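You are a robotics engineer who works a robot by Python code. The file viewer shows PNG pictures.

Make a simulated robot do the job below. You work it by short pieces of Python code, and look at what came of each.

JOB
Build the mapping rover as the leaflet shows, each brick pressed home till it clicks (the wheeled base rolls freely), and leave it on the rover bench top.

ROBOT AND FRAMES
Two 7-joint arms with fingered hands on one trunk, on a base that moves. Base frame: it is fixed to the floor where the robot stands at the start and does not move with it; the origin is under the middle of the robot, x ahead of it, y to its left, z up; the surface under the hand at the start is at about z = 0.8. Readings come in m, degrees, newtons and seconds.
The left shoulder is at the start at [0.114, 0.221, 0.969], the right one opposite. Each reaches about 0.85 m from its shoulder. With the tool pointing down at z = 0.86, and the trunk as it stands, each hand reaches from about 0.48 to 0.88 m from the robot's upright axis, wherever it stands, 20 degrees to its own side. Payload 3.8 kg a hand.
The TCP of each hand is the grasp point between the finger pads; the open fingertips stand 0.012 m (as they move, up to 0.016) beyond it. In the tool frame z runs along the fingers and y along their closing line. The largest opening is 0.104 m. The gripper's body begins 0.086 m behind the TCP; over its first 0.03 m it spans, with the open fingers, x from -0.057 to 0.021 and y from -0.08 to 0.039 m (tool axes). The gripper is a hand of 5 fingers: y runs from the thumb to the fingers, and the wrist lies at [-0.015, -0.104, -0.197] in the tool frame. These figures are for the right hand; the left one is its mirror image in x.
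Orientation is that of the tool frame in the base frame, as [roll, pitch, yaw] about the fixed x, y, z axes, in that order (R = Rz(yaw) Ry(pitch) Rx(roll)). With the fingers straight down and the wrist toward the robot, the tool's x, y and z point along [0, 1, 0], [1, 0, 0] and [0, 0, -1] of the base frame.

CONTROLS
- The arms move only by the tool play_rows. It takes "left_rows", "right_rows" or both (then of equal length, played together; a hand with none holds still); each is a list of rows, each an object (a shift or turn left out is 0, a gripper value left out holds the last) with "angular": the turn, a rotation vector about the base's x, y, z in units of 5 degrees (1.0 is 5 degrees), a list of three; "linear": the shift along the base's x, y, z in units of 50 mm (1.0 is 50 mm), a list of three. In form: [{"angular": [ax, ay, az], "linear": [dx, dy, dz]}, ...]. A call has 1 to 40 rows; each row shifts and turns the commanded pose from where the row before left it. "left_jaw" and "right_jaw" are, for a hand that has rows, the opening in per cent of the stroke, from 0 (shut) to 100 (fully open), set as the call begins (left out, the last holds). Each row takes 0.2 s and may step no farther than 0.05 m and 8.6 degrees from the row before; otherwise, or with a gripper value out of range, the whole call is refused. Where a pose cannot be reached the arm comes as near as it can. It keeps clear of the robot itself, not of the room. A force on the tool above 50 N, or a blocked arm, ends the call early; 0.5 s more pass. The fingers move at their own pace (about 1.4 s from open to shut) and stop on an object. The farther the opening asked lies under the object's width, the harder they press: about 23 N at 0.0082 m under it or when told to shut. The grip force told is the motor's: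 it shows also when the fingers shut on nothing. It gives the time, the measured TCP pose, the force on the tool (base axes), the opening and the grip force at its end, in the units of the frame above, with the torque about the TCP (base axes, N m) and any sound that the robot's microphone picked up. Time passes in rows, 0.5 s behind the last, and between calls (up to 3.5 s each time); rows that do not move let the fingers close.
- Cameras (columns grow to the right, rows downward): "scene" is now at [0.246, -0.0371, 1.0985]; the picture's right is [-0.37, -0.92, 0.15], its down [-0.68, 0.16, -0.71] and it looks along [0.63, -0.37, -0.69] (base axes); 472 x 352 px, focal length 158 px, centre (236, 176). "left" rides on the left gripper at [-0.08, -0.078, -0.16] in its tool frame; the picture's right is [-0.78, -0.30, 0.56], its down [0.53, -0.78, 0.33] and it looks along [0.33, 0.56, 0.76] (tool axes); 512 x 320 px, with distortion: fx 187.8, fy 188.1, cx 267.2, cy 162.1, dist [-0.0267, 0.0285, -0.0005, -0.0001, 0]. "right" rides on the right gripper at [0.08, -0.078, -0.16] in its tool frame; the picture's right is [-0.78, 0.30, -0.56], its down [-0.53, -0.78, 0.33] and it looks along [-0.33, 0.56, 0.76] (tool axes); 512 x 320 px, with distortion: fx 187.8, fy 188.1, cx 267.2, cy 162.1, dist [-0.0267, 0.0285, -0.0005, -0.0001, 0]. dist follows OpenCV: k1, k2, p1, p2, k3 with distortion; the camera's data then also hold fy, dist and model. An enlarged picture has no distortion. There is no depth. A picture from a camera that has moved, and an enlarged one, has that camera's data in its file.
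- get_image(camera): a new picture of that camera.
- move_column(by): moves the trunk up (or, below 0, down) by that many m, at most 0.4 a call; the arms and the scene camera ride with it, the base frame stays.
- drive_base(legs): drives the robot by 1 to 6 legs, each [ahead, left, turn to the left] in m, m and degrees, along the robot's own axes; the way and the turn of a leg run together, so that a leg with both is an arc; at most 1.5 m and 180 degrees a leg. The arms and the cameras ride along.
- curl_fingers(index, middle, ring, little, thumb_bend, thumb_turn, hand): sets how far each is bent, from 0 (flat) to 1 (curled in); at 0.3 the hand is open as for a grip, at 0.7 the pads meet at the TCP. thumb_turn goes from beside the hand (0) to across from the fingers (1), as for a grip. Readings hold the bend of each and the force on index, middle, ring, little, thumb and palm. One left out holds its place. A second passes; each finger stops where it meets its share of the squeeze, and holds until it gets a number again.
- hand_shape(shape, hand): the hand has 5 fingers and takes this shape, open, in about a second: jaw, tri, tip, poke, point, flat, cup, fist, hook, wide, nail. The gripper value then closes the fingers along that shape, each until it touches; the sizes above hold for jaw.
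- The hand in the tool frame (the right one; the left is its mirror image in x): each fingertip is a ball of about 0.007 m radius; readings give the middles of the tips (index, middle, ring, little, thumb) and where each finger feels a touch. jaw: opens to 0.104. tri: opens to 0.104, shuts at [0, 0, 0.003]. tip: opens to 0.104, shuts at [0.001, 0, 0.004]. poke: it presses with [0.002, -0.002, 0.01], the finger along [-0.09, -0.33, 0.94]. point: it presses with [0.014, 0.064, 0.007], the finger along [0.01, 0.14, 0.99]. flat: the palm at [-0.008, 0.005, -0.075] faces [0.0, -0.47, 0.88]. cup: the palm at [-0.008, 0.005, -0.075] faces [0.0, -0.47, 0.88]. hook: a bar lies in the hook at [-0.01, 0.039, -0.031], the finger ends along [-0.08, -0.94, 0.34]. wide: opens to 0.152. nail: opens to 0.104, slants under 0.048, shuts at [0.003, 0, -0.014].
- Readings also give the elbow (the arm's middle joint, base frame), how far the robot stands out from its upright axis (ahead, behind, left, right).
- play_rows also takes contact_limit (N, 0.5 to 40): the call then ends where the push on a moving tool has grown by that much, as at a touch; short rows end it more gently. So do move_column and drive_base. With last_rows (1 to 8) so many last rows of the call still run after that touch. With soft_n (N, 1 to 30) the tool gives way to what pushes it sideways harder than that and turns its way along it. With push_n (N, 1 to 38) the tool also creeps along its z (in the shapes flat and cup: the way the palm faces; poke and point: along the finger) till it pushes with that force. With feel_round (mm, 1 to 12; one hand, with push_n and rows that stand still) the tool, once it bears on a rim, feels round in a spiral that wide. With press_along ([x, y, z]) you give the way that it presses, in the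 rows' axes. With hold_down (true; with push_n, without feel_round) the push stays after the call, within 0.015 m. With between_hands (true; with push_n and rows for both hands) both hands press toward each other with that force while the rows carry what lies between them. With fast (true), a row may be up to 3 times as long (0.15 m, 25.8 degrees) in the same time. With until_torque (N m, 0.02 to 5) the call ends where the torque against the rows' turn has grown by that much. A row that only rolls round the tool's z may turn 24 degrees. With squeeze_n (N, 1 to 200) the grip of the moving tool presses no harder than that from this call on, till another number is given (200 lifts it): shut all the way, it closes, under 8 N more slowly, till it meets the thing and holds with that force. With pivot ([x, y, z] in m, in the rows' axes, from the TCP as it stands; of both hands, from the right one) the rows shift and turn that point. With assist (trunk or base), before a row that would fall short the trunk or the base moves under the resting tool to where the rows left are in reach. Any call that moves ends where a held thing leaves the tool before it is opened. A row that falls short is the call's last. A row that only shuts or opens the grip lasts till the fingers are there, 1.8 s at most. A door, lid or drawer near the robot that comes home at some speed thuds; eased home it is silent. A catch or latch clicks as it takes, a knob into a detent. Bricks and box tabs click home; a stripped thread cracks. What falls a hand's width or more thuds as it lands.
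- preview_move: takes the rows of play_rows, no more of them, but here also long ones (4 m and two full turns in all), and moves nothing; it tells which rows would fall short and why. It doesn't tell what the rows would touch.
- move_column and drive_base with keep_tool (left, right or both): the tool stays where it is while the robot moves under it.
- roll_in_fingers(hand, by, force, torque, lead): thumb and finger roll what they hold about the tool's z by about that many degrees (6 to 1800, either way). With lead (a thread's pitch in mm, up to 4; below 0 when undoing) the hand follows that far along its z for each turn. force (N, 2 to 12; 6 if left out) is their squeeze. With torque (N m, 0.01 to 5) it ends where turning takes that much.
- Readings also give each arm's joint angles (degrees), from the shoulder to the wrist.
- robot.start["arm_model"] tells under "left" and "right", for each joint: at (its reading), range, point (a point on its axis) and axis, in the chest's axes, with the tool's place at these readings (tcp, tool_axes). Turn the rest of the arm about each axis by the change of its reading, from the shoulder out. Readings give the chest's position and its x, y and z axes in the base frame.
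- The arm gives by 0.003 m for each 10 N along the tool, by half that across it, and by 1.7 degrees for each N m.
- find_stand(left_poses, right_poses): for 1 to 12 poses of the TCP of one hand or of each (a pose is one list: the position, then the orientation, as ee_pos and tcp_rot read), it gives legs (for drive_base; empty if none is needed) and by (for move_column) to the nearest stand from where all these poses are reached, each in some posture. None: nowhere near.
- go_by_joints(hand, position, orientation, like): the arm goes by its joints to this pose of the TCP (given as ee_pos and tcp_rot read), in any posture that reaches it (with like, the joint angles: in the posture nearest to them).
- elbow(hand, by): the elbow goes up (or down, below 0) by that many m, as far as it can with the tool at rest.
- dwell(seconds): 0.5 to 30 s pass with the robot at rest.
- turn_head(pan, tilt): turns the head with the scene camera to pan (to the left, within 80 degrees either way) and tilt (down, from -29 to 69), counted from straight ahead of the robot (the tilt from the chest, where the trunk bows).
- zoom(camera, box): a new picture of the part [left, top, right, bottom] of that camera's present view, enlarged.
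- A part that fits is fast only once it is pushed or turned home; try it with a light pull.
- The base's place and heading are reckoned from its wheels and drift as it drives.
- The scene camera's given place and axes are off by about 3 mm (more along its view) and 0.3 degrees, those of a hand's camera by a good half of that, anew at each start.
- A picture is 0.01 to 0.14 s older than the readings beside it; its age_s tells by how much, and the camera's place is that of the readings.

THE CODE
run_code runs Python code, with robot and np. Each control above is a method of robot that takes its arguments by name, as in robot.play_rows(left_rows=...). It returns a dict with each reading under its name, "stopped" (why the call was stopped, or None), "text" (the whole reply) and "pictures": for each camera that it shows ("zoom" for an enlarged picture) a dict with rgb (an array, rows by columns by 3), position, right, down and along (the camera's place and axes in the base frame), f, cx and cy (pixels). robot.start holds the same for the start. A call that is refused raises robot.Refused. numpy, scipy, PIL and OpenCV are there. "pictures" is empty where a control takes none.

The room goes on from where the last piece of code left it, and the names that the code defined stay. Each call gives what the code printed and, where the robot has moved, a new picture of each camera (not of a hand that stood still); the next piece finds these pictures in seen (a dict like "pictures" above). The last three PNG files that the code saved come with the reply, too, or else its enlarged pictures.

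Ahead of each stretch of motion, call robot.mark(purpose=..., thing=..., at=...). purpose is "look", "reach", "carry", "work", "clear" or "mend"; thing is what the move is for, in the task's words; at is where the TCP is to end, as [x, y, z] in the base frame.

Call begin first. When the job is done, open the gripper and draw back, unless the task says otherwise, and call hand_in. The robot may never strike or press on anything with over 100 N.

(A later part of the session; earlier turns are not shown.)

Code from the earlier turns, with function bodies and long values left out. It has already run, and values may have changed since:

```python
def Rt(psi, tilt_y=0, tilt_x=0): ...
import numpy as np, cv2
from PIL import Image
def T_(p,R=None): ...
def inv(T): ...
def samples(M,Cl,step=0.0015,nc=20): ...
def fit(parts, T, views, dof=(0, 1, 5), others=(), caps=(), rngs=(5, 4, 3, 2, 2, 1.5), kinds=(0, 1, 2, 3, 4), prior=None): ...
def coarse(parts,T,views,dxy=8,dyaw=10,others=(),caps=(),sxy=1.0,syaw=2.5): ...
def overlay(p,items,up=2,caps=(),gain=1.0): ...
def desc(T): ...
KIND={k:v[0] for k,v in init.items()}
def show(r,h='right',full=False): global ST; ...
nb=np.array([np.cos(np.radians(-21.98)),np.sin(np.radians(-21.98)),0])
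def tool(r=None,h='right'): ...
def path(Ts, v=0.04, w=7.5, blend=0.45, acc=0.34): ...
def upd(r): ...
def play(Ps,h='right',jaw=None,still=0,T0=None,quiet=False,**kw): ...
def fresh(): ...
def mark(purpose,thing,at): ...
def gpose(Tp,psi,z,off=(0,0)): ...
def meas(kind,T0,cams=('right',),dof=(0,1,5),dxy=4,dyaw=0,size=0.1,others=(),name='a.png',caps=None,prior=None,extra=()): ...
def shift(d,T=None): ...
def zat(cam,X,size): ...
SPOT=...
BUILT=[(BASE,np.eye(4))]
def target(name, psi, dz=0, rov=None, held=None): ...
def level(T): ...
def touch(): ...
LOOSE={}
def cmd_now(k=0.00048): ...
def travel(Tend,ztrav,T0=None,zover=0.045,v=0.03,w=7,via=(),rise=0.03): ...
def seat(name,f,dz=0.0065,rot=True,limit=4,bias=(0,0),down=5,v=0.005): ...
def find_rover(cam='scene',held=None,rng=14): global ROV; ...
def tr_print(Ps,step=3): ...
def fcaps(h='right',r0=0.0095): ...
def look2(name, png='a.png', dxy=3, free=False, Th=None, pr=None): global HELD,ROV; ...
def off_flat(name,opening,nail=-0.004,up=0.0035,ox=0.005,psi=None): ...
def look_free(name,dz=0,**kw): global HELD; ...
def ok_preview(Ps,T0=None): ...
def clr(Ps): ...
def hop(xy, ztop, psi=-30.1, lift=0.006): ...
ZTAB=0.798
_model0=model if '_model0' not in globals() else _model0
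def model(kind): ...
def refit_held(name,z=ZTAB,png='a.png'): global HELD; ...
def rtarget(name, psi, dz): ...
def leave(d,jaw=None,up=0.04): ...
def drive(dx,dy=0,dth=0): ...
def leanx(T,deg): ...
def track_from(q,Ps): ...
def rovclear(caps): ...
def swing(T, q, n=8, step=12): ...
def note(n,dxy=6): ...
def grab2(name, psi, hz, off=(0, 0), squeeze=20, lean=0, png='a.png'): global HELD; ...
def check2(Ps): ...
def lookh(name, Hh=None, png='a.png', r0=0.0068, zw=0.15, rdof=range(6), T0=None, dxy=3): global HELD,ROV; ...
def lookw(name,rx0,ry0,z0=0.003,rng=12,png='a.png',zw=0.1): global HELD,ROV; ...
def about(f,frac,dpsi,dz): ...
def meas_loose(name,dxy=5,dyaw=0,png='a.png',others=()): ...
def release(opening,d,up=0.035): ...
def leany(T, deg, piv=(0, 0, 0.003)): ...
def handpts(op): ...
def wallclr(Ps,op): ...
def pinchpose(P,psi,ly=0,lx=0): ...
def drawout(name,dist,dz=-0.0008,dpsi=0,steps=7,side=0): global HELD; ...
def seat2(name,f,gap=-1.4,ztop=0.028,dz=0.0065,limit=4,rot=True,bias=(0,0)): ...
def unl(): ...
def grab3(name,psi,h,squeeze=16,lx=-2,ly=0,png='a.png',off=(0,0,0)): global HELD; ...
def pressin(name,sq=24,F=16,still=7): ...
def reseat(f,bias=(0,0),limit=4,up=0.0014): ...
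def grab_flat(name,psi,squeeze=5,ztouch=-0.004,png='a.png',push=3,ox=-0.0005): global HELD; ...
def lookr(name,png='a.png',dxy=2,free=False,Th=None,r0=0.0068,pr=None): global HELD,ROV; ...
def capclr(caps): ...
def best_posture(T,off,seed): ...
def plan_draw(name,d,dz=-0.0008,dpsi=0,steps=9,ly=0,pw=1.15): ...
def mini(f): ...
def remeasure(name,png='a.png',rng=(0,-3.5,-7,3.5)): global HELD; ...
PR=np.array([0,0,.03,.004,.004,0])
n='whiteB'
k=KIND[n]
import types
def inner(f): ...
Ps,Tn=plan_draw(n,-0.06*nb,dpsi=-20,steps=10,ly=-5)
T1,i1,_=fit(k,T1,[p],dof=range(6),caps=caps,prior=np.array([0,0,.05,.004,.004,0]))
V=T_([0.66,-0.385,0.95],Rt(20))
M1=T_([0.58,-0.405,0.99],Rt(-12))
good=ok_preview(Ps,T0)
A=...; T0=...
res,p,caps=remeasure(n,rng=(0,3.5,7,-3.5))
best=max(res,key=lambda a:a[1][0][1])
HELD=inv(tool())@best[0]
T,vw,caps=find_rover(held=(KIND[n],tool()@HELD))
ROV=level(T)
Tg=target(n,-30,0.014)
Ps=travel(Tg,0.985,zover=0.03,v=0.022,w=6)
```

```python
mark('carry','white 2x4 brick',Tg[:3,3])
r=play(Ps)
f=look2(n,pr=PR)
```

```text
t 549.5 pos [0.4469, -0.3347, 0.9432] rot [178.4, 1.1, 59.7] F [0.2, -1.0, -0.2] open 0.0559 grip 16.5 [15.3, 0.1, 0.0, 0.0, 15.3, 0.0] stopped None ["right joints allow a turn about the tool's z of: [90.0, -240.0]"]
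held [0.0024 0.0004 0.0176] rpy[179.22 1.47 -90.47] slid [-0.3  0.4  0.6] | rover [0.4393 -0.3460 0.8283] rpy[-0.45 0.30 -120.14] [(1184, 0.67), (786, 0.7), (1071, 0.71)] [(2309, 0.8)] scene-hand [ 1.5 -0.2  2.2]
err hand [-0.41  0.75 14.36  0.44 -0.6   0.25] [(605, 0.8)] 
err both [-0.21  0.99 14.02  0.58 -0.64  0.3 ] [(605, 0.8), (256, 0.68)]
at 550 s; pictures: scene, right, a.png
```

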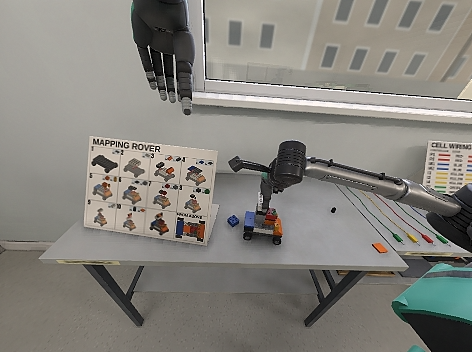

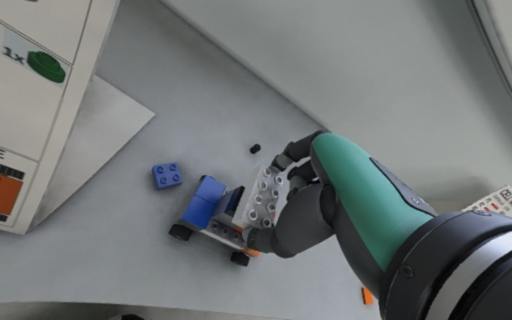

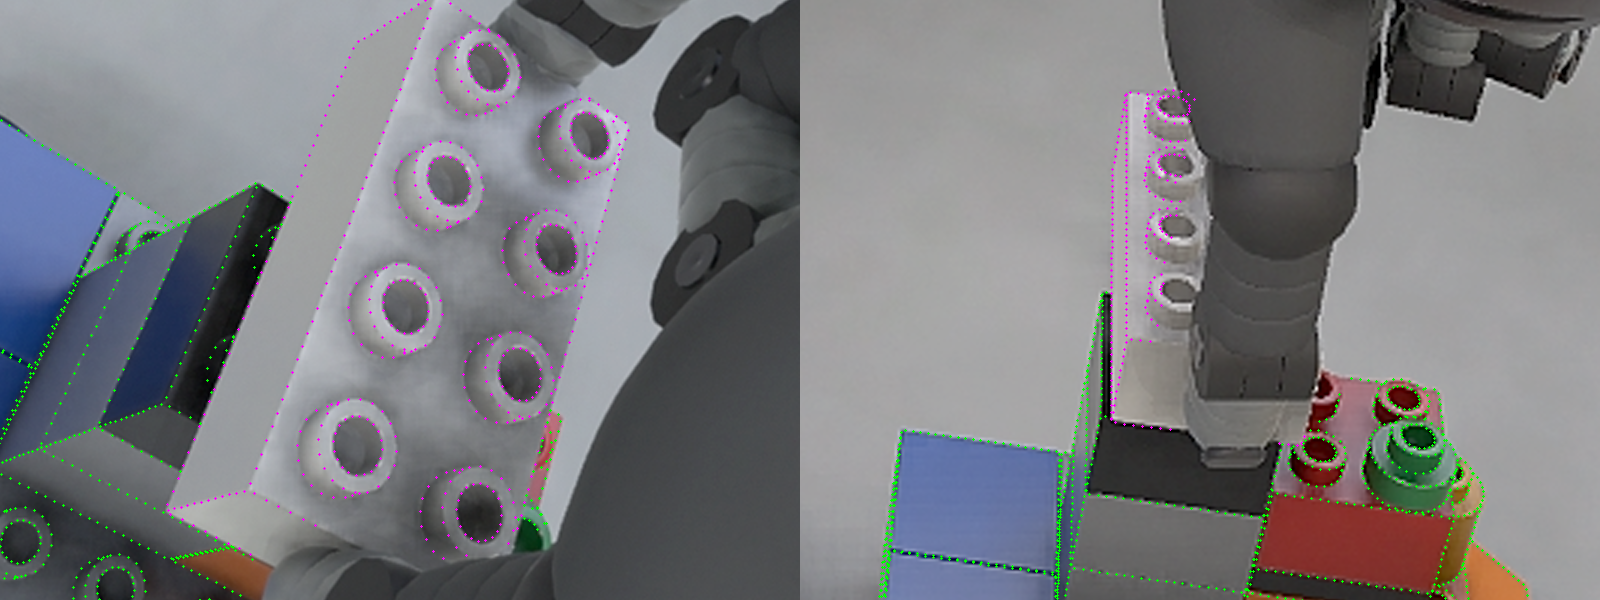

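```python
mark('carry','white 2x4 brick',target(n,-30,0.003)[:3,3])
r=seat(n,f,dz=0.0065,limit=4,down=5)
f=look2(n,pr=PR)
```

```text
t 551.9 pos [0.4464, -0.3343, 0.9329] rot [178.8, 0.3, 59.2] F [-0.6, 0.0, 0.9] open 0.0558 grip 16.0 [16.0, 0.0, 0.0, 0.1, 16.0, 0.0] stopped stopped in row 9 (right hand): the force on the tool changed by as much as was asked; the commanded pose now lies on the row's line, as far along as the tool got ["right joints allow a turn about the tool's z of: [90.0, -240.0]", "stopped in row 9 (right hand): the force on the tool changed by as much as was asked; the commanded pose now lies on the row's line, as far along as the tool got"]
['right_torque: [0.01, -0.01, 0.01]', 'right_touch: [[0.0004, 0.0321, 0.0038], -, -, -, [0.0011, -0.0305, 0.0028]]']
held [0.0025 0.0003 0.0173] rpy[178.97 1.39 -90.44] slid [ 0.1 -0.2 -0.3] | rover [0.4399 -0.3456 0.8293] rpy[-0.33 0.33 -120.21] [(1102, 0.68), (643, 0.73), (972, 0.72)] [(2254, 0.78)] scene-hand [ 1.2 -0.2  1.3]
err hand [-0.21 -0.16  3.4   0.02  0.45 -0.18] [(601, 0.79)] 
err both [ 0.    0.07  3.04  0.13  0.39 -0.15] [(601, 0.78), (261, 0.75)]
at 552 s; pictures: scene, right, a.png
```

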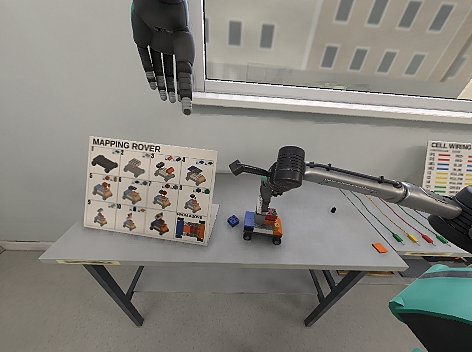

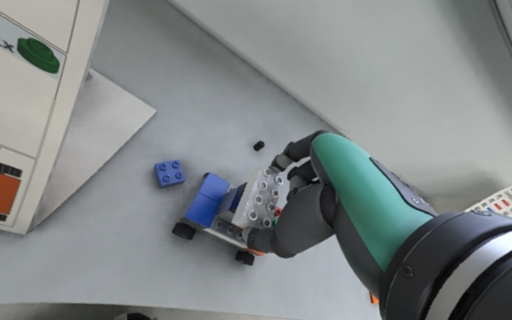

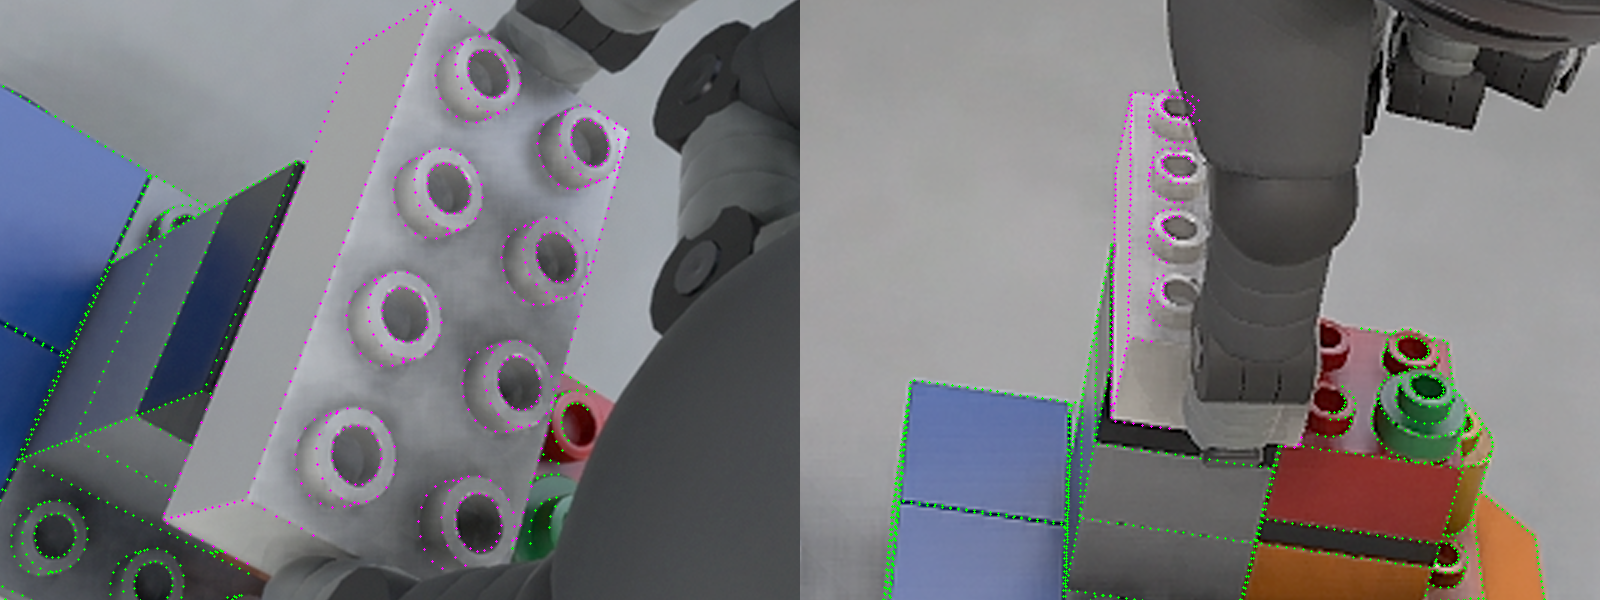

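```python
mark('work','white 2x4 brick',target(n,-30,0)[:3,3])
ok=pressin(n)
f=look2(n,pr=PR)
```

```text
t 553.5 pos [0.4461, -0.3346, 0.9275] rot [178.5, 0.1, 59.3] F [-0.5, 0.6, 16.1] open 0.0526 grip 22.2 [23.3, 0.0, 0.0, 0.0, 23.9, 0.0] stopped None ["right joints allow a turn about the tool's z of: [90.0, -250.0]", 'heard: click']
['right_mean force: [-0.78, 0.34, 11.03]', 'right_torque: [-0.03, 0.1, 0.05]', 'right_touch: [[-0.0012, 0.0314, 0.0041], -, -, -, [0.0002, -0.0312, 0.0028]]']
CLICK
held [0.0005 0.0007 0.0159] rpy[-179.85 1.15 -90.05] slid [-2.   0.4 -1.4] | rover [0.4389 -0.3477 0.8284] rpy[-0.36 0.37 -120.21] [(1031, 0.7), (577, 0.7), (887, 0.7)] [(2188, 0.79)] scene-hand [1.4 0.3 2.3]
err hand [-0.25 -0.12  0.41  0.52 -0.56 -0.5 ] [(601, 0.8)] 
err both [ 0.03  0.2  -0.06  0.72 -0.62 -0.44] [(600, 0.79), (248, 0.65)]
at 554 s; pictures: scene, right, a.png
```

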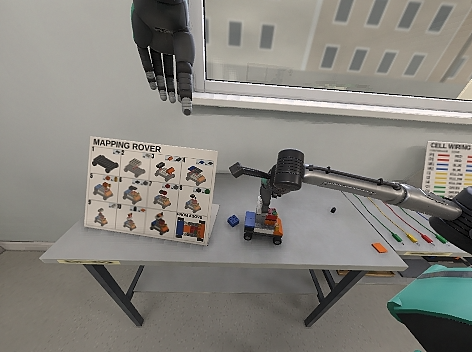

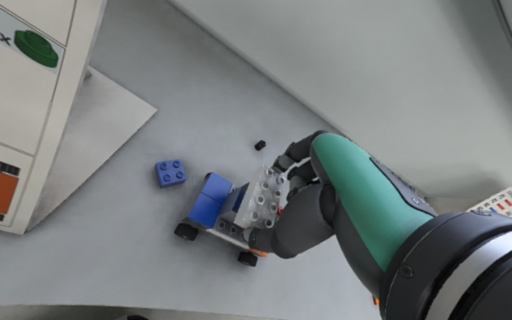

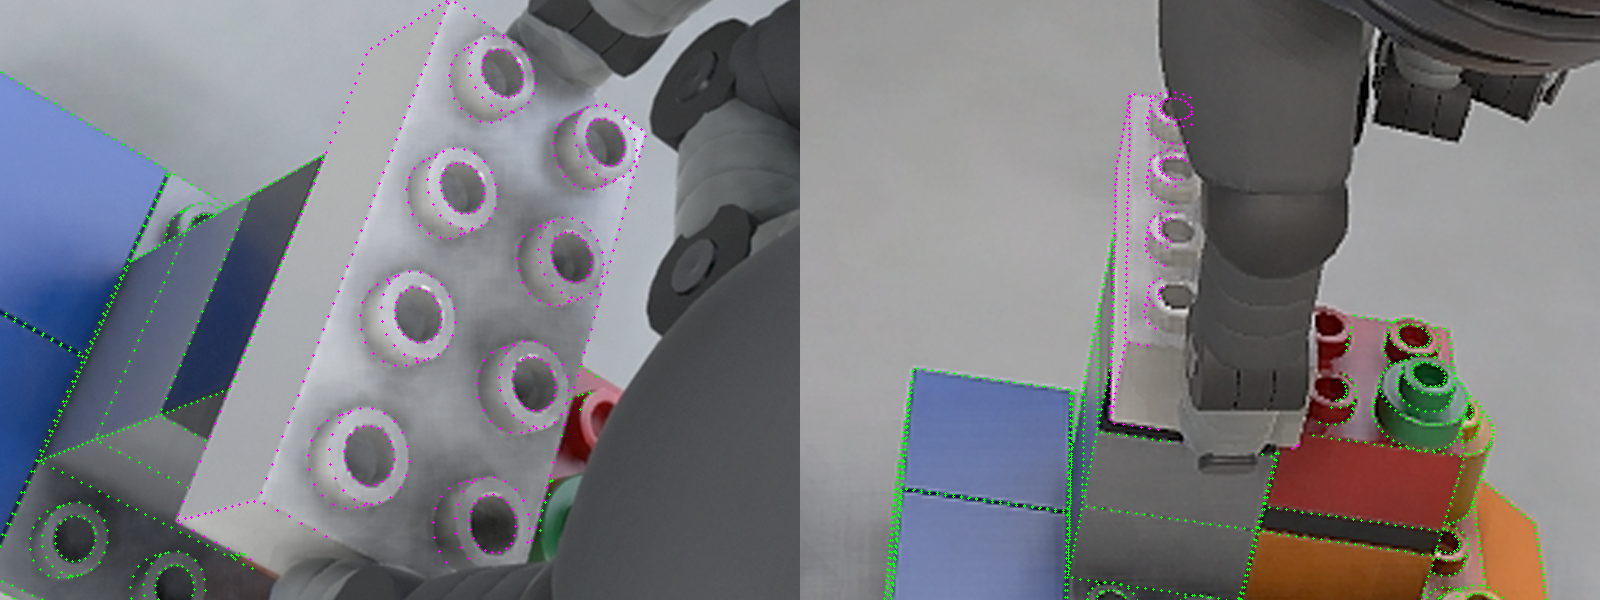

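```python
BUILT.append((KIND[n],SPOT[n]))
ims=[]
for box in ([88,200,150,246],[140,200,212,250]):
    z=robot.zoom(camera='scene',box=box)['pictures']['zoom']['rgb']
    ims.append(np.array(Image.fromarray(z).resize((944,704),Image.LANCZOS)))
Image.fromarray(np.hstack(ims)).save('a.png')
```

```text
at 554 s; pictures: a.png
```

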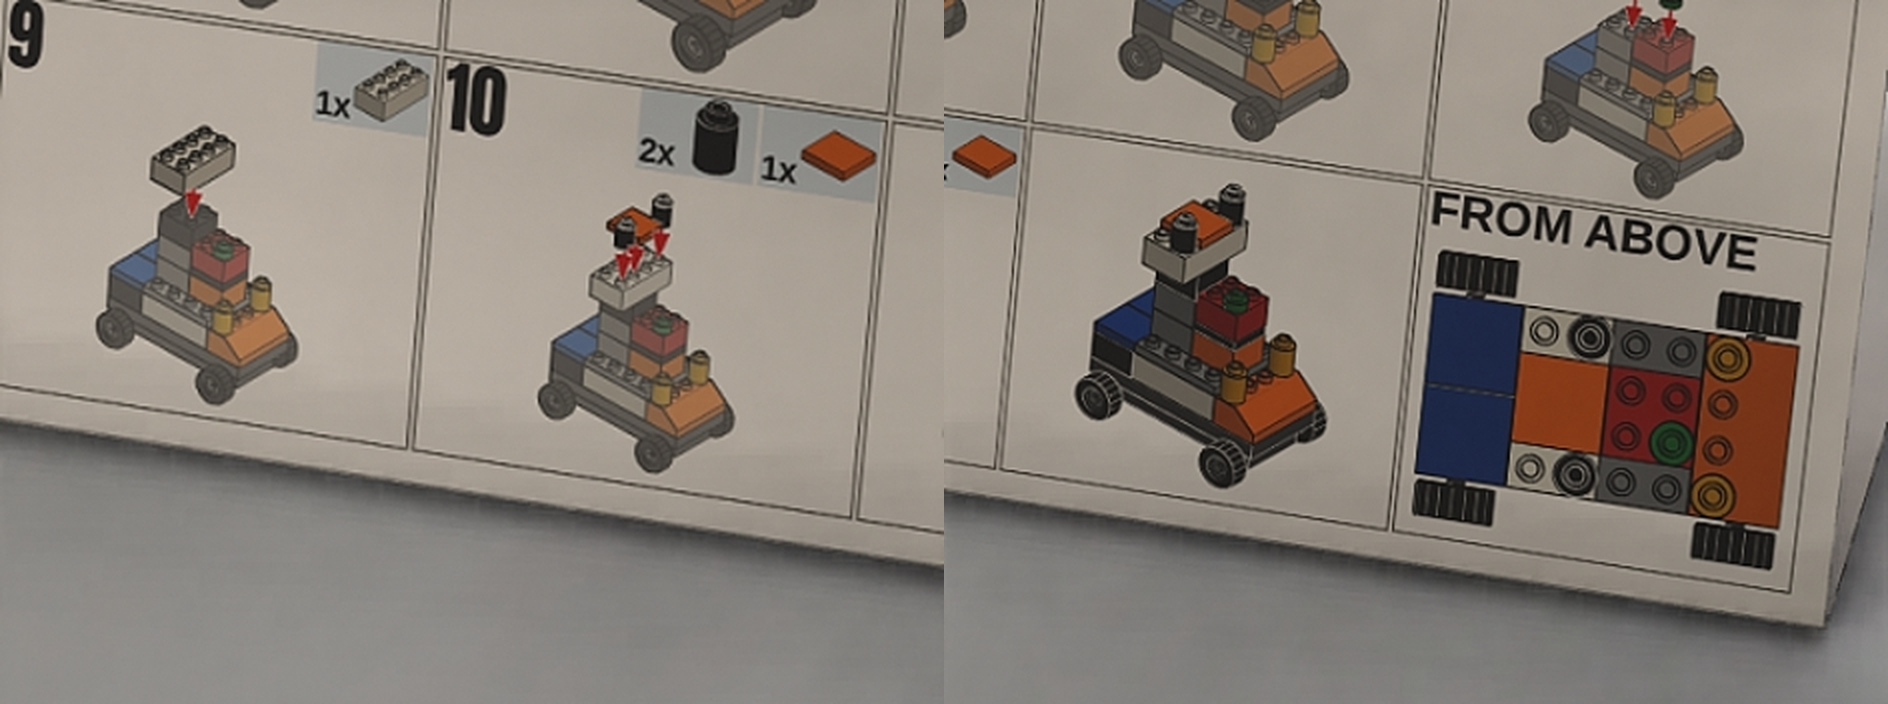

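```python
for f_ in [grab_flat,off_flat,look_free,meas_loose,meas,gpose]: mini(f_)
n='otile'; k=KIND[n]
caps=fcaps()
p=zat('scene',LOOSE[n][:3,3],0.14)
T0_=LOOSE[n].copy(); T0_[2,3]=0.7985
T1=coarse(k,T0_,[p],8,4,(),caps)[0]
T1,i1,_=fit(k,T1,[p],dof=(0,1,5),caps=caps); print(desc(LOOSE[n]),desc(T1),i1)
Image.fromarray(overlay(p,[(k,T1)],2,caps,1.2)).save('a.png')
```

```text
## grab_flat
LOOSE name [] ->T gpose T, psi ZTAB ztouch + 0.003 + ox 0 btuple2 ()4 ->G1
path tool ()0 shift blist0 (0, 0, 0.01) list_extend G1 ()2 G1 blist3 0.007 0.5 ('v', 'acc') ()3 range 1 8 ()2 get_iter i swap blist0 swap get_iter for_iter ->i shift 0 0 -0.0015 i * blist3 G1 ()2 list_append jump_backward end_for swap ->i + ->Ps
play Ps 2.5 ('contact_limit',) ()2 ->r print 'touch z rel table %.4f' tool ()0 (2, 3) [] ZTAB - % ()1
play blist0 3 0 squeeze, push ('still', 'jaw', 'squeeze_n', 'push_n') ()5 ->r touch ()0 print tips ()0 0 4 blist2 [] ()1
fresh ()0 KIND name [] ->k
meas k, T k 1 [] 1 bool(==) jif_false (0, 1, 2) jump_forward (0, 1, 2, 5) 3 max k 1 None binary_slice ()1 2 bool(>) jif_false 0.1 jump_forward 0.06 png np .array blist0 (0, 0, 0.3, 0.05, 0.05, 0) list_extend ()1 ('dof', 'dxy', 'size', 'name', 'prior') ()7 unpack_sequence ->Th, vw inv tool ()0 ()1 Th @ ->HELD print 'in tool' desc HELD ()1 ()2 return_const swap
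swap ->i reraise
## off_flat
KIND name [] ->k tool ()0 ->T0 model k ()1 'h' [] k 0 [] 'tile' bool(==) jif_false 0 jump_forward G 'hs' [] + 0.0032 + ->top
Rt psi jif_not_none yawof T0 ()1 90 - jump_forward psi ()1 ->R ap ROV SPOT name [] None 3 bslice2 3 btuple2 [] 0 0 top, nail + up + blist3 + ()2 R, ox 0 0 blist3 @ - ->P
shift blist0 (0, 0, 0.0008) list_extend ()1 ->A, T0 .copy ()0 ->B, P 2 [] B (2, 3) ->
play A, A blist2 path A, B T_ P, R ()2 blist3 0.005 4 0.5 0.3 ('v', 'w', 'acc', 'blend') ()5 + opening 104 / 100 * ('jaw',) ()2 return_value
## look_free
inv tool ()0 ()1 level ROV ()1 @ SPOT name [] @ T_ 0 0 dz blist3 ()1 @ ->HELD look2 name btuple1 True 5 ('free', 'dxy') bconst_key_map2 kw dict_merge ()1 return_value
## meas_loose
fresh ()0 KIND name [] ->k fcaps ()0 ->caps LOOSE name [] .copy ()0 ->T0 ZTAB T0 (2, 3) ->
zat 'right' T0 None 3 bslice2 3 btuple2 [] blist0 (0, 0, 0.01) list_extend + max k 1 None binary_slice ()1 2 bool(>) jif_false 0.11 jump_forward 0.07 ()3 ->p
coarse k, T0 p blist1 dxy, dyaw others, caps ()7 0 [] ->T
fit k, T p blist1 k 1 [] 1 bool(==) jif_false (0, 1) jump_forward (0, 1, 5) others, caps ('dof', 'others', 'caps') ()6 unpack_sequence ->T, i1 ->_
k 1 [] 1 bool(>) jif_false k 0 [] 'tile' bool(!=) jif_false
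fit k, T p blist1 (0, 1, 2, 5) others, caps (3, 2, 1.5) ('dof', 'others', 'caps', 'rngs') ()7 unpack_sequence ->T6, i2 ->_ print 'free z' desc T6 ()1 i2 ()3
level lerpT T, T6 0.6 ()3 ()1 ->T
print 'fit' desc T ()1 i1 'moved' np .round T None 3 bslice2 3 btuple2 [] LOOSE name [] None 3 bslice2 3 btuple2 [] - 1000.0 * 1 ()2 'in tool' desc inv tool ()0 ()1 T @ ()1 ()7 T LOOSE name ->
png to_bool jif_false Image .fromarray drawtips overlay p, k T btuple2 blist1 2 caps 1.3 ()5 p ()2 ()1 .resize (768, 480) ()1 .save png ()1
T return_value
## meas
caps jif_not_none fcaps ()0 jump_forward caps ->caps
cams get_iter c swap blist0 swap get_iter for_iter ->c zat c, T0 None 3 bslice2 3 btuple2 [] blist0 (0, 0, 0.012) list_extend + size ()3 list_append jump_backward end_for ->vw ->c
dxy to_bool jif_false coarse kind, T0 vw, dxy dyaw, others caps ()7 0 [] jump_forward T0 ->T
fit kind, T vw, dof others, caps prior ('dof', 'others', 'caps', 'prior') ()7 unpack_sequence ->T, info ->obs print 'fit' desc T ()1 info ()3
name to_bool jif_false mosaic vw get_iter p swap blist0 swap get_iter for_iter ->p drawtips overlay p kind, T btuple2 blist1 list extra ()1 + 2 caps 1.3 ()5 p ()2 None 640 bslice2 None 944 bslice2 btuple2 [] list_append jump_backward end_for swap ->p len vw ()1 name ()3
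T, vw btuple2 return_value swap
swap ->c reraise swap
swap ->p reraise
## gpose
Rt psi ()1 ->R T_ np .array Tp (0, 3) [] Tp (1, 3) [] z blist3 ()1 R, off 0 [] off 1 [] 0 blist3 @ + R ()2 return_value
[0.2400 -0.6965 0.7980] rpy[0.00 0.00 -13.24] [0.2374 -0.6949 0.7985] rpy[0.00 0.00 -13.51] [(138, 0.98)]
at 554 s; pictures: a.png
```

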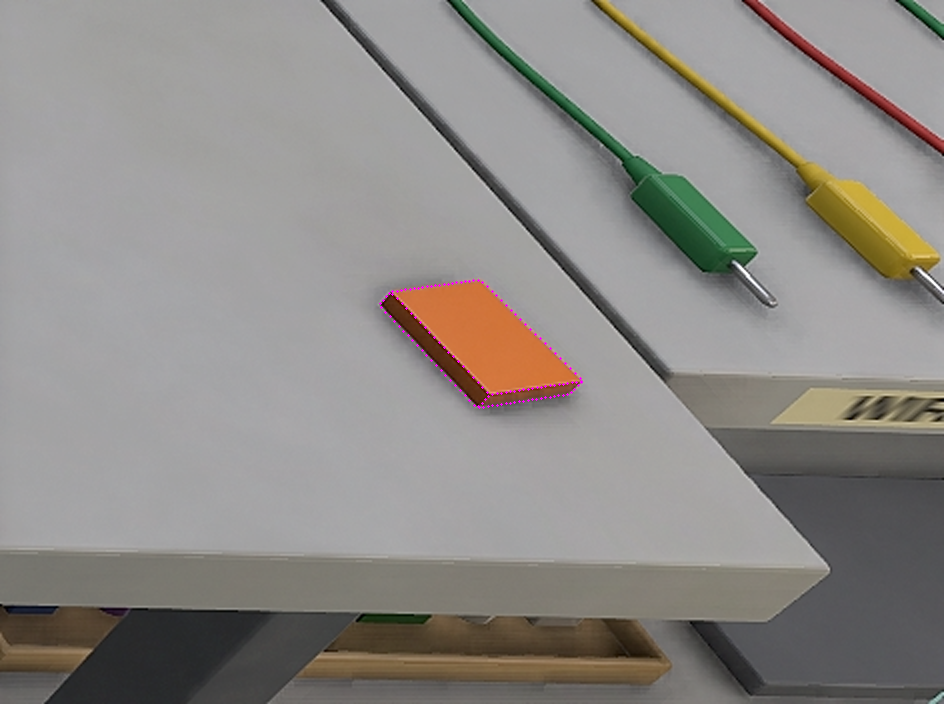

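```python
LOOSE[n]=T1.copy(); LOOSE[n][2,3]=ZTAB
T0=tool(); A=shift([0,0,0.04],T0)
H=gpose(LOOSE[n],-13.5,0.845)
V=T_([0.36,-0.50,0.965],Rt(-24))
V2=shift([0.01,0.02,0.06],H)
Ps=path([T0,A,V,V2,H],v=0.036,w=7,blend=0.42,acc=0.25)
print(len(Ps)); ok_preview(Ps); check2(Ps); tr_print(Ps)
# the way back
Hq=np.array([[0,1,0,0.0],[1,0,0,0],[0,0,-1,-0.004],[0,0,0,1]])
for psi in (59.8,-30.2):
    Tg=target(n,psi,0.014,held=Hq); print(desc(Tg))
    Pb=path([H,shift([0,0,0.05],H),T_([0.37,-0.46,0.985],Rt((psi*2-13)/3)),shift([0,0,0.025],Tg),Tg],v=0.034,w=7,blend=0.42,acc=0.25)
    print(ok_preview(Ps+Pb) if len(Ps+Pb)<=40 else len(Ps+Pb)); check2(Ps+Pb)
```

```text
17
rows 17 leaflet 0.124 wall 0.346 elbow z>=1.09 joint margin 5 ik err 0.0000 end q [  93.  134. -101.  105.  106.  -39.  -24.]
arm over rover 0.154 elbow end [-0.13 -0.51  1.13]
   [ 0.4458 -0.3352  0.9535] [ 80.  76. -62. 135.  53. -96.  83.] [ 0.1485 -0.5516  1.0959] 0.138
   [ 0.4029 -0.4175  0.9662] [ 79. 101. -60. 139.  64. -78.  69.] [ 0.0295 -0.5664  1.1412] 0.206
   [ 0.3527 -0.5087  0.9575] [ 81. 124. -69. 136.  75. -58.  46.] [-0.0741 -0.5335  1.1729] 0.297
   [ 0.299  -0.5948  0.9325] [ 83. 135. -80. 126.  90. -45.  15.] [-0.1226 -0.5029  1.1752] 0.395
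   [ 0.2477 -0.6755  0.8919] [ 90. 136. -92. 111. 104. -43. -17.] [-0.1348 -0.4985  1.1484] 0.445
   [ 0.2374 -0.6949  0.845 ] [  93.  134. -101.  105.  106.  -39.  -24.] [-0.1284 -0.5054  1.1321] 0.445
[0.4472 -0.3349 0.9409] rpy[179.63 -0.36 149.79]
True
rows 35 leaflet 0.124 wall 0.314 elbow z>=1.09 joint margin 5 ik err 0.0000 end q [ 90.  85. -76. 114. 112. -63. -36.]
arm over rover 0.154 elbow end [ 0.11 -0.56  1.11]
[0.4472 -0.3349 0.9409] rpy[-179.64 -0.37 59.79]
True
rows 35 leaflet 0.124 wall 0.342 elbow z>=1.07 joint margin 5 ik err 0.0000 end q [ 65.  74. -49. 134.  52. -97.  81.]
arm over rover 0.154 elbow end [ 0.15 -0.55  1.07]
at 554 s; pictures: scene
```

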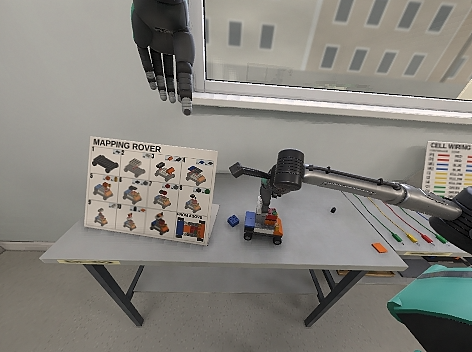

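```python
mark('clear','white 2x4 brick',shift([0,0,0.04])[:3,3])
unl()
T0=tool(); A=shift([0,0,0.042],T0)
V=T_([0.38,-0.51,0.965],Rt(-24))
Ps=path([T0,A,V,V2,H],v=0.036,w=7,blend=0.42,acc=0.25)
mark('reach','orange 2x2 tile',H[:3,3])
r=play([T0,T0]+Ps,jaw=76/104*100)
r=robot.hand_shape(shape='nail',hand='right'); upd(r); show(r)
T=meas_loose(n,dxy=6,dyaw=3)
T,vw,caps=find_rover()
```

```text
t 554.4 pos [0.446, -0.3362, 0.9307] rot [178.9, 0.4, 59.3] F [0.4, 0.1, 1.8] open 0.0517 grip 22.6 [22.8, 0.1, 0.1, 0.1, 23.0, 0.1] stopped None ["right joints allow a turn about the tool's z of: [90.0, -250.0]"]
t 559.6 pos [0.2391, -0.694, 0.8424] rot [179.7, -0.3, 76.5] F [0.0, -0.1, 1.0] open 0.0772 grip 0.1 [0.0, 0.0, 0.0, 0.0, 0.1, 0.0] stopped None ["right joints allow a turn about the tool's z of: [10.0, -160.0]"]
t 560.5 pos [0.239, -0.6941, 0.8421] rot [179.7, -0.3, 76.5] F [0.8, -0.1, 0.1] open 0.0937 grip 0.1 [0.0, 0.0, 0.1, 0.1, 0.1, 0.0] stopped None []
fit [0.2369 -0.6956 0.7980] rpy[0.00 0.00 -13.50] [(138, 0.61)] moved [-0.5 -0.7  0. ] in tool [-0.0021 -0.0019 0.0441] rpy[179.70 -0.30 90.00]
rover scene [0.4402 -0.3480 0.8305] rpy[-0.10 0.08 -120.20] [(3000, 0.83)] moved [-0.3  1.2  2.1]
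at 562 s; pictures: scene, right, a.png
```

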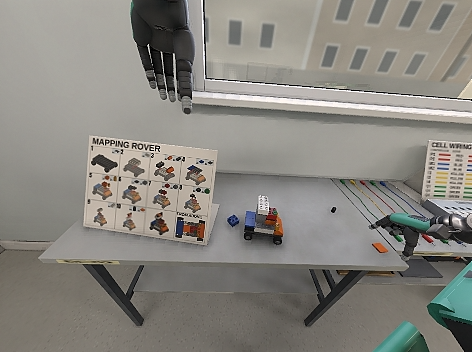

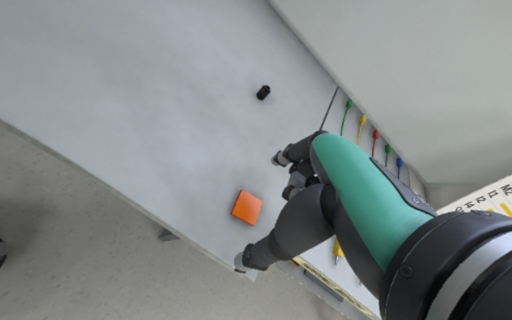

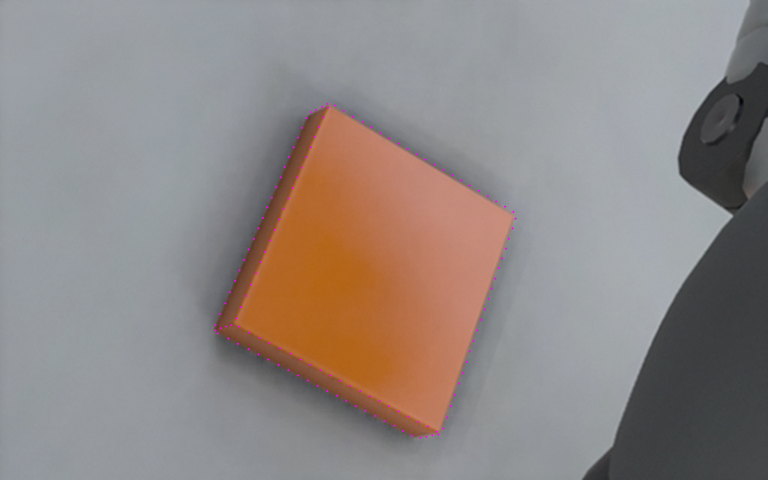

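```python
ROV=level(T); ROV[2,3]=0.8295
G=gpose(LOOSE[n],-13.5,0.818,(-0.0005,0)) if False else None
```

```text
at 562 s; pictures: none, as the robot has not moved
```

```python
def uses(co,name):
    return name in co.co_names or any(uses(c,name) for c in co.co_consts if isinstance(c,types.CodeType))
U=[k_ for k_,v_ in list(globals().items()) if isinstance(v_,types.FunctionType) and v_.__code__.co_filename=='<string>' and uses(v_.__code__,'G')]
print(U)
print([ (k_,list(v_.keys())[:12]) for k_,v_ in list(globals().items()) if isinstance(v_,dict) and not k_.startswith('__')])
mini(model)
```

```text
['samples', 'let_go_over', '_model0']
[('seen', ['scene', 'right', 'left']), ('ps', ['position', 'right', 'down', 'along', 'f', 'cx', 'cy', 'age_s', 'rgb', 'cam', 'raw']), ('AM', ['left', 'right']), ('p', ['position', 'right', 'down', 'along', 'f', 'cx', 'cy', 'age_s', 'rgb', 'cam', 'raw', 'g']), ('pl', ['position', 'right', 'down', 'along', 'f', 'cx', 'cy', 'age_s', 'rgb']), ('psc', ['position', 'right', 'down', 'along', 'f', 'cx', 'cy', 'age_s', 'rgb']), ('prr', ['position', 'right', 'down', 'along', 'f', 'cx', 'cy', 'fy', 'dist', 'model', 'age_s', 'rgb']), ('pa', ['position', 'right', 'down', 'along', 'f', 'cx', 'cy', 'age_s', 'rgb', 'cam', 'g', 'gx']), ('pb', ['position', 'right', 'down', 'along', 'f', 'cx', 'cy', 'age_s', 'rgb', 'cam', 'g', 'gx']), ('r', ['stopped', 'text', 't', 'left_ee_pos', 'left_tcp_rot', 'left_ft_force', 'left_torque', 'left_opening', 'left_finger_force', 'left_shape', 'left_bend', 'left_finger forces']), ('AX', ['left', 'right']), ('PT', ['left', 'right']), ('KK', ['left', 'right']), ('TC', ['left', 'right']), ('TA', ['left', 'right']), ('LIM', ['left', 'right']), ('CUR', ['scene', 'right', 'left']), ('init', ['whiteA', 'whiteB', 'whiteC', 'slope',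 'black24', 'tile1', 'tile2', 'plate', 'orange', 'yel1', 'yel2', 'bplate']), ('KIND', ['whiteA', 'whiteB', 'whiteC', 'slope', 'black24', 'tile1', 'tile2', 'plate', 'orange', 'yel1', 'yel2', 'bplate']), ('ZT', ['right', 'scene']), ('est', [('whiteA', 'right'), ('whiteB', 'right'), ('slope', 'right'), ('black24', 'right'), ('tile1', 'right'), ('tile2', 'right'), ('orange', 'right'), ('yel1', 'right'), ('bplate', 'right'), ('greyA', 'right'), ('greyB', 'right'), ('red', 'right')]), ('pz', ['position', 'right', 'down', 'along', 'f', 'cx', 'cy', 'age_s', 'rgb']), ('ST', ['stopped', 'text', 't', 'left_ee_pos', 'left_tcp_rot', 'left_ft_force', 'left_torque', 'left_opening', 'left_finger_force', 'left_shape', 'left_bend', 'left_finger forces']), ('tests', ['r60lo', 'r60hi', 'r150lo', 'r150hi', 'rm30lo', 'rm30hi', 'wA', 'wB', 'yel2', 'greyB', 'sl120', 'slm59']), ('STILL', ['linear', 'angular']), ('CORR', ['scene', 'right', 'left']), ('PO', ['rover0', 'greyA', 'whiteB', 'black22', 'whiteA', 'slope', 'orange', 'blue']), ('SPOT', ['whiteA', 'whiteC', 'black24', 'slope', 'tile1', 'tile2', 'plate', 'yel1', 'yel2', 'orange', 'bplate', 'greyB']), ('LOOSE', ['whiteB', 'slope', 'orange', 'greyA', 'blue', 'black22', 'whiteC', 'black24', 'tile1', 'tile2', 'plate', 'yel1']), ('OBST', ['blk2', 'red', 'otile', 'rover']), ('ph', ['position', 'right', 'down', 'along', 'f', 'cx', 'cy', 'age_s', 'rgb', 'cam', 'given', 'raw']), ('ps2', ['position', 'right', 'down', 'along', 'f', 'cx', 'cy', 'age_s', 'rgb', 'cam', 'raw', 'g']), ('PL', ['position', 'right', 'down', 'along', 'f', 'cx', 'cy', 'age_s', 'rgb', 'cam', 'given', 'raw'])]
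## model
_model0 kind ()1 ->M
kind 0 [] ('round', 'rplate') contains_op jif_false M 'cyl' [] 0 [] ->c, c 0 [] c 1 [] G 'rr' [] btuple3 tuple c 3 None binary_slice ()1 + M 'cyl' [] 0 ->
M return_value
at 562 s; pictures: none, as the robot has not moved
```

```python
for f_ in [_model0,samples]: mini(f_)
inner(_model0); inner(samples)
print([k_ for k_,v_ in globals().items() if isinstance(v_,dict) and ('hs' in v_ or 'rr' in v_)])
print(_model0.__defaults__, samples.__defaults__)
```

```text
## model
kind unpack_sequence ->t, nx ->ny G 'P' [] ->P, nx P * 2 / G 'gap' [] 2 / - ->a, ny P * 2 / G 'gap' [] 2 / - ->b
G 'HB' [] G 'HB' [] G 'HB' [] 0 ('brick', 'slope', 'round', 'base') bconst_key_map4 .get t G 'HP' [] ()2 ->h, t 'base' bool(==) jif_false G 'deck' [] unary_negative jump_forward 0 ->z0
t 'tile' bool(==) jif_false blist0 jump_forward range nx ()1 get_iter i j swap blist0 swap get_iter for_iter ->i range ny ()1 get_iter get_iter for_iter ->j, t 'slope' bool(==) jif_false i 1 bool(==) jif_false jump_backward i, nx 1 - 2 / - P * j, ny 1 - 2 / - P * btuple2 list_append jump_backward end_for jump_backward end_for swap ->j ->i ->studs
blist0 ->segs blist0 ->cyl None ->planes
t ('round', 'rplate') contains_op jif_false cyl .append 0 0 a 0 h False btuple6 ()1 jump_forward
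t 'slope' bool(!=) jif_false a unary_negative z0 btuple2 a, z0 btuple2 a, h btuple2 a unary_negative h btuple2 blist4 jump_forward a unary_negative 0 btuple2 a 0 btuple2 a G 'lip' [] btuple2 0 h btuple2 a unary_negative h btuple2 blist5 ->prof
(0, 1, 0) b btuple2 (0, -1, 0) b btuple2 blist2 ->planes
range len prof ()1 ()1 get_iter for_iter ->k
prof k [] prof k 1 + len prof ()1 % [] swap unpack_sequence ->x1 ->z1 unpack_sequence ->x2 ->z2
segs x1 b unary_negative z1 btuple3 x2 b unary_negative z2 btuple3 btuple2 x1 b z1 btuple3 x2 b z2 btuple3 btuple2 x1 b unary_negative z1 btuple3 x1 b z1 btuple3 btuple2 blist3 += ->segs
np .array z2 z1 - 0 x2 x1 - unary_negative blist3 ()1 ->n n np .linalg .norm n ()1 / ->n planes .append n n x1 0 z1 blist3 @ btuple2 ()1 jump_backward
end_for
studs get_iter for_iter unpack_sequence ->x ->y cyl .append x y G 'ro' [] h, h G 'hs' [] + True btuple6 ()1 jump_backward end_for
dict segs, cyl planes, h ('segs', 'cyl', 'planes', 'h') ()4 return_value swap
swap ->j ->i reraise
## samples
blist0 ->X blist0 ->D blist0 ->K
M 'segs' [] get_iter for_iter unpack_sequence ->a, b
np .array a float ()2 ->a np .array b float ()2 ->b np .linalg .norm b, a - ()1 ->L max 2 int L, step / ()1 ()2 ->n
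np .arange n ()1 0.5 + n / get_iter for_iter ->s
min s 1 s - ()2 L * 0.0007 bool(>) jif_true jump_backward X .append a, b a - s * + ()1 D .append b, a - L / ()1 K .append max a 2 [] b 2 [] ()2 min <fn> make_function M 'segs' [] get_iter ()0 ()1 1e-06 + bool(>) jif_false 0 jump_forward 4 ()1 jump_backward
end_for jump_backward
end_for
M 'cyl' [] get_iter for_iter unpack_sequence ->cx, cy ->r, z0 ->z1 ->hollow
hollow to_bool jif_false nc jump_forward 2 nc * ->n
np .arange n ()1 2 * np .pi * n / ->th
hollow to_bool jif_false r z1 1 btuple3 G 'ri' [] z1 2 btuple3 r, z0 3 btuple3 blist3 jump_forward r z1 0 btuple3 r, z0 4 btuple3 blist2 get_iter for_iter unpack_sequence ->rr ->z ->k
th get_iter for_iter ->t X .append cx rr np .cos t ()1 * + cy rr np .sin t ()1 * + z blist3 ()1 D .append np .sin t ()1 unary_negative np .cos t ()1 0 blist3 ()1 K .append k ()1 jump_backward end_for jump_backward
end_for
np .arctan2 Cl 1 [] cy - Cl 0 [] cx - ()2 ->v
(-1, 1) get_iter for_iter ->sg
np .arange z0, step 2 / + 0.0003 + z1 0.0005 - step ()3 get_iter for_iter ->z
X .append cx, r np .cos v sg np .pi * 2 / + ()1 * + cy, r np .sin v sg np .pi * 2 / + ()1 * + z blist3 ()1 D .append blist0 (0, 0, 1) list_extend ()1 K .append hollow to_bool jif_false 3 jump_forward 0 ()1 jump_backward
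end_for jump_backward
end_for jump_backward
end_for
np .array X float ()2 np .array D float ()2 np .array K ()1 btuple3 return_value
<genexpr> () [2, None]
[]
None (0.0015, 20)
at 562 s; pictures: none, as the robot has not moved
```

```python
mini(fit)
def brief(v,d=0):
    if isinstance(v,np.ndarray): return 'arr%s'%(v.shape,)
    if isinstance(v,(list,tuple)): return '[%d:%s]'%(len(v),','.join(brief(x,d+1) for x in v[:4]) if d<3 else '')
    if isinstance(v,dict): return 'dict%s'%list(v.keys())[:6]
    return type(v).__name__
for k_,v_ in list(globals().items()):
    if k_.startswith('__'): continue
    if isinstance(v_,(list,tuple)) and len(v_) and isinstance(v_[0],(list,tuple,dict)) or (isinstance(v_,np.ndarray) and v_.ndim==2 and v_.shape[1]==3 and v_.shape[0]>30):
        print(k_,brief(v_))
```

```text
## fit
isinstance parts 0 [] str ()2 to_bool jif_false parts np .eye 4 ()1 btuple2 blist1 ->parts
T .copy ()0 ->T0
rngs get_iter for_iter ->rng
blist0 ->obs
views get_iter for_iter ->p
enumerate parts ()1 get_iter for_iter unpack_sequence ->i unpack_sequence ->k, Tl
list others ()1 enumerate parts ()1 get_iter j k2 T2 swap blist0 swap get_iter for_iter unpack_sequence ->j unpack_sequence ->k2 ->T2 j, i bool(!=) jif_true jump_backward k2 T T2 @ btuple2 list_append jump_backward end_for swap ->T2 ->k2 ->j + ->oth
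visible k T Tl @ p oth caps, kinds ()6 unpack_sequence ->X ->D ->K
len X ()1 3 bool(<) jif_false jump_backward
ap Tl X ()2 ->X D Tl None 3 bslice2 None 3 bslice2 btuple2 [] .T @ ->D
search p T X D rng ()5 unpack_sequence ->q ->n ->w w np .where K 3 >= 0.6 1 ()3 * ->w obs .append p X q n w btuple5 ()1 jump_backward
end_for jump_backward
end_for
T T0 dof obs prior btuple5 <fn> make_function set_function_attribute ->res
least_squares res np .zeros len dof ()1 ()1 'cauchy' max 0.5 rng 4 / ()2 None 12 ('loss', 'f_scale', 'diff_step', 'max_nfev') ()6 ->s
dT T s .x dof ()3 ->T jump_backward
end_for
blist0 ->info
views get_iter for_iter ->p
obs get_iter p2 X q n w swap blist0 swap get_iter for_iter unpack_sequence ->p2 ->X ->q ->n ->w p2 p is_op jif_true jump_backward pj p ap T X ()2 ()2 q - n * .sum 1 ()1 w btuple2 list_append jump_backward end_for ->rr ->n ->q ->X ->p2 ->w
rr to_bool jif_true jump_backward
np .concatenate rr get_iter a b swap blist0 swap get_iter for_iter unpack_sequence ->a ->b a list_append jump_backward end_for swap ->b ->a ()1 ->r np .concatenate rr get_iter a b swap blist0 swap get_iter for_iter unpack_sequence ->a ->b b list_append jump_backward end_for swap ->b ->a ()1 ->w info .append len r ()1 round float np .mean abs r ()1 0.8 < w 0.2 > & ()1 ()1 2 ()2 btuple2 ()1 jump_backward
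end_for
T info obs btuple3 return_value swap
swap ->T2 ->k2 ->j reraise swap
swap ->w ->n ->q ->X ->p2 reraise swap
swap ->b ->a reraise swap swap ->b ->a reraise
poses [10:[6:float,float,float,float],[6:float,float,float,float],[6:float,float,float,float],[6:float,float,float,float]]
vs [2:dict['position', 'right', 'down', 'along', 'f', 'cx'],dict['position', 'right', 'down', 'along', 'f', 'cx']]
res [4:[2:arr(4, 4),[1:[2:]]],[2:arr(4, 4),[1:[2:]]],[2:arr(4, 4),[1:[2:]]],[2:arr(4, 4),[1:[2:]]]]
info [1:[2:int,float]]
obs [1:[5:dict['position', 'right', 'down', 'along', 'f', 'cx'],arr(123, 3),arr(123, 2),arr(123, 2)]]
cs [9:[3:arr(3,),arr(3,),float],[3:arr(3,),arr(3,),float],[3:arr(3,),arr(3,),float],[3:arr(3,),arr(3,),float]]
info4 [1:[2:int,float]]
_ [1:[5:dict['position', 'right', 'down', 'along', 'f', 'cx'],arr(138, 3),arr(138, 2),arr(138, 2)]]
LOG [246:dict['stopped', 'text', 't', 'left_ee_pos', 'left_tcp_rot', 'left_ft_force'],dict['stopped', 'text', 't', 'left_ee_pos', 'left_tcp_rot', 'left_ft_force'],dict['stopped', 'text', 't', 'left_ee_pos', 'left_tcp_rot', 'left_ft_force'],dict['stopped', 'text', 't', 'left_ee_pos', 'left_tcp_rot', 'left_ft_force']]
CAL [5:[3:str,dict['position', 'right', 'down', 'along', 'f', 'cx'],arr(4, 4)],[3:str,dict['position', 'right', 'down', 'along', 'f', 'cx'],arr(4, 4)],[3:str,dict['position', 'right', 'down', 'along', 'f', 'cx'],arr(4, 4)],[3:str,dict['position', 'right', 'down', 'along', 'f', 'cx'],arr(4, 4)]]
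LP arr(548, 3)
o [7:[6:arr(7,),float64,float,arr(3,)],[6:arr(7,),float64,float,arr(3,)],[6:arr(7,),float64,float,arr(3,)],[6:arr(7,),float64,float,arr(3,)]]
OBS [20:dict['obj', 'p', 'X', 'q', 'n', 'stand'],dict['obj', 'p', 'X', 'q', 'n', 'stand'],dict['obj', 'p', 'X', 'q', 'n', 'stand'],dict['obj', 'p', 'X', 'q', 'n', 'stand']]
vw [1:dict['position', 'right', 'down', 'along', 'f', 'cx']]
BUILT [18:[2:[3:str,int,int],arr(4, 4)],[2:[3:str,int,int],arr(4, 4)],[2:[3:str,int,int],arr(4, 4)],[2:[3:str,int,int],arr(4, 4)]]
caps [11:[3:arr(3,),arr(3,),float],[3:arr(3,),arr(3,),float],[3:arr(3,),arr(3,),float],[3:arr(3,),arr(3,),float]]
vs_ [1:dict['position', 'right', 'down', 'along', 'f', 'cx']]
LASTV [2:dict['position', 'right', 'down', 'along', 'f', 'cx'],[2:dict['position', 'right', 'down', 'along', 'f', 'cx'],dict['position', 'right', 'down', 'along', 'f', 'cx']]]
ir [2:[2:int,float],[2:int,float]]
vb [1:dict['position', 'right', 'down', 'along', 'f', 'cx']]
L_ [15:[4:arr(3,),arr(3, 3),arr(7, 3),float64],[4:arr(3,),arr(3, 3),arr(7, 3),float64],[4:arr(3,),arr(3, 3),arr(7, 3),float64],[4:arr(3,),arr(3, 3),arr(7, 3),float64]]
i_ [1:[2:int,float]]
hp [13:[2:[3:int,float,float],float],[2:[3:int,float,float],float],[2:[3:float,float,float],float],[2:[3:float,float,float],float]]
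i1 [1:[2:int,float]]
i2 [1:[2:int,float]]
back [16:[5:arr(7,),float64,float64,float64],[5:arr(7,),float64,float64,float64],[5:arr(7,),float64,float64,float64],[5:arr(7,),float64,float64,float64]]
oth [9:[2:[3:str,int,int],arr(4, 4)],[2:[3:str,int,int],arr(4, 4)],[2:[3:str,int,int],arr(4, 4)],[2:[3:str,int,int],arr(4, 4)]]
is_ [1:[2:int,float]]
i3 [1:[2:int,float]]
tr [15:[4:arr(7,),float64,float,arr(7, 3)],[4:arr(7,),float64,float,arr(7, 3)],[4:arr(7,),float64,float,arr(7, 3)],[4:arr(7,),float64,float,arr(7, 3)]]
at 562 s; pictures: none, as the robot has not moved
```

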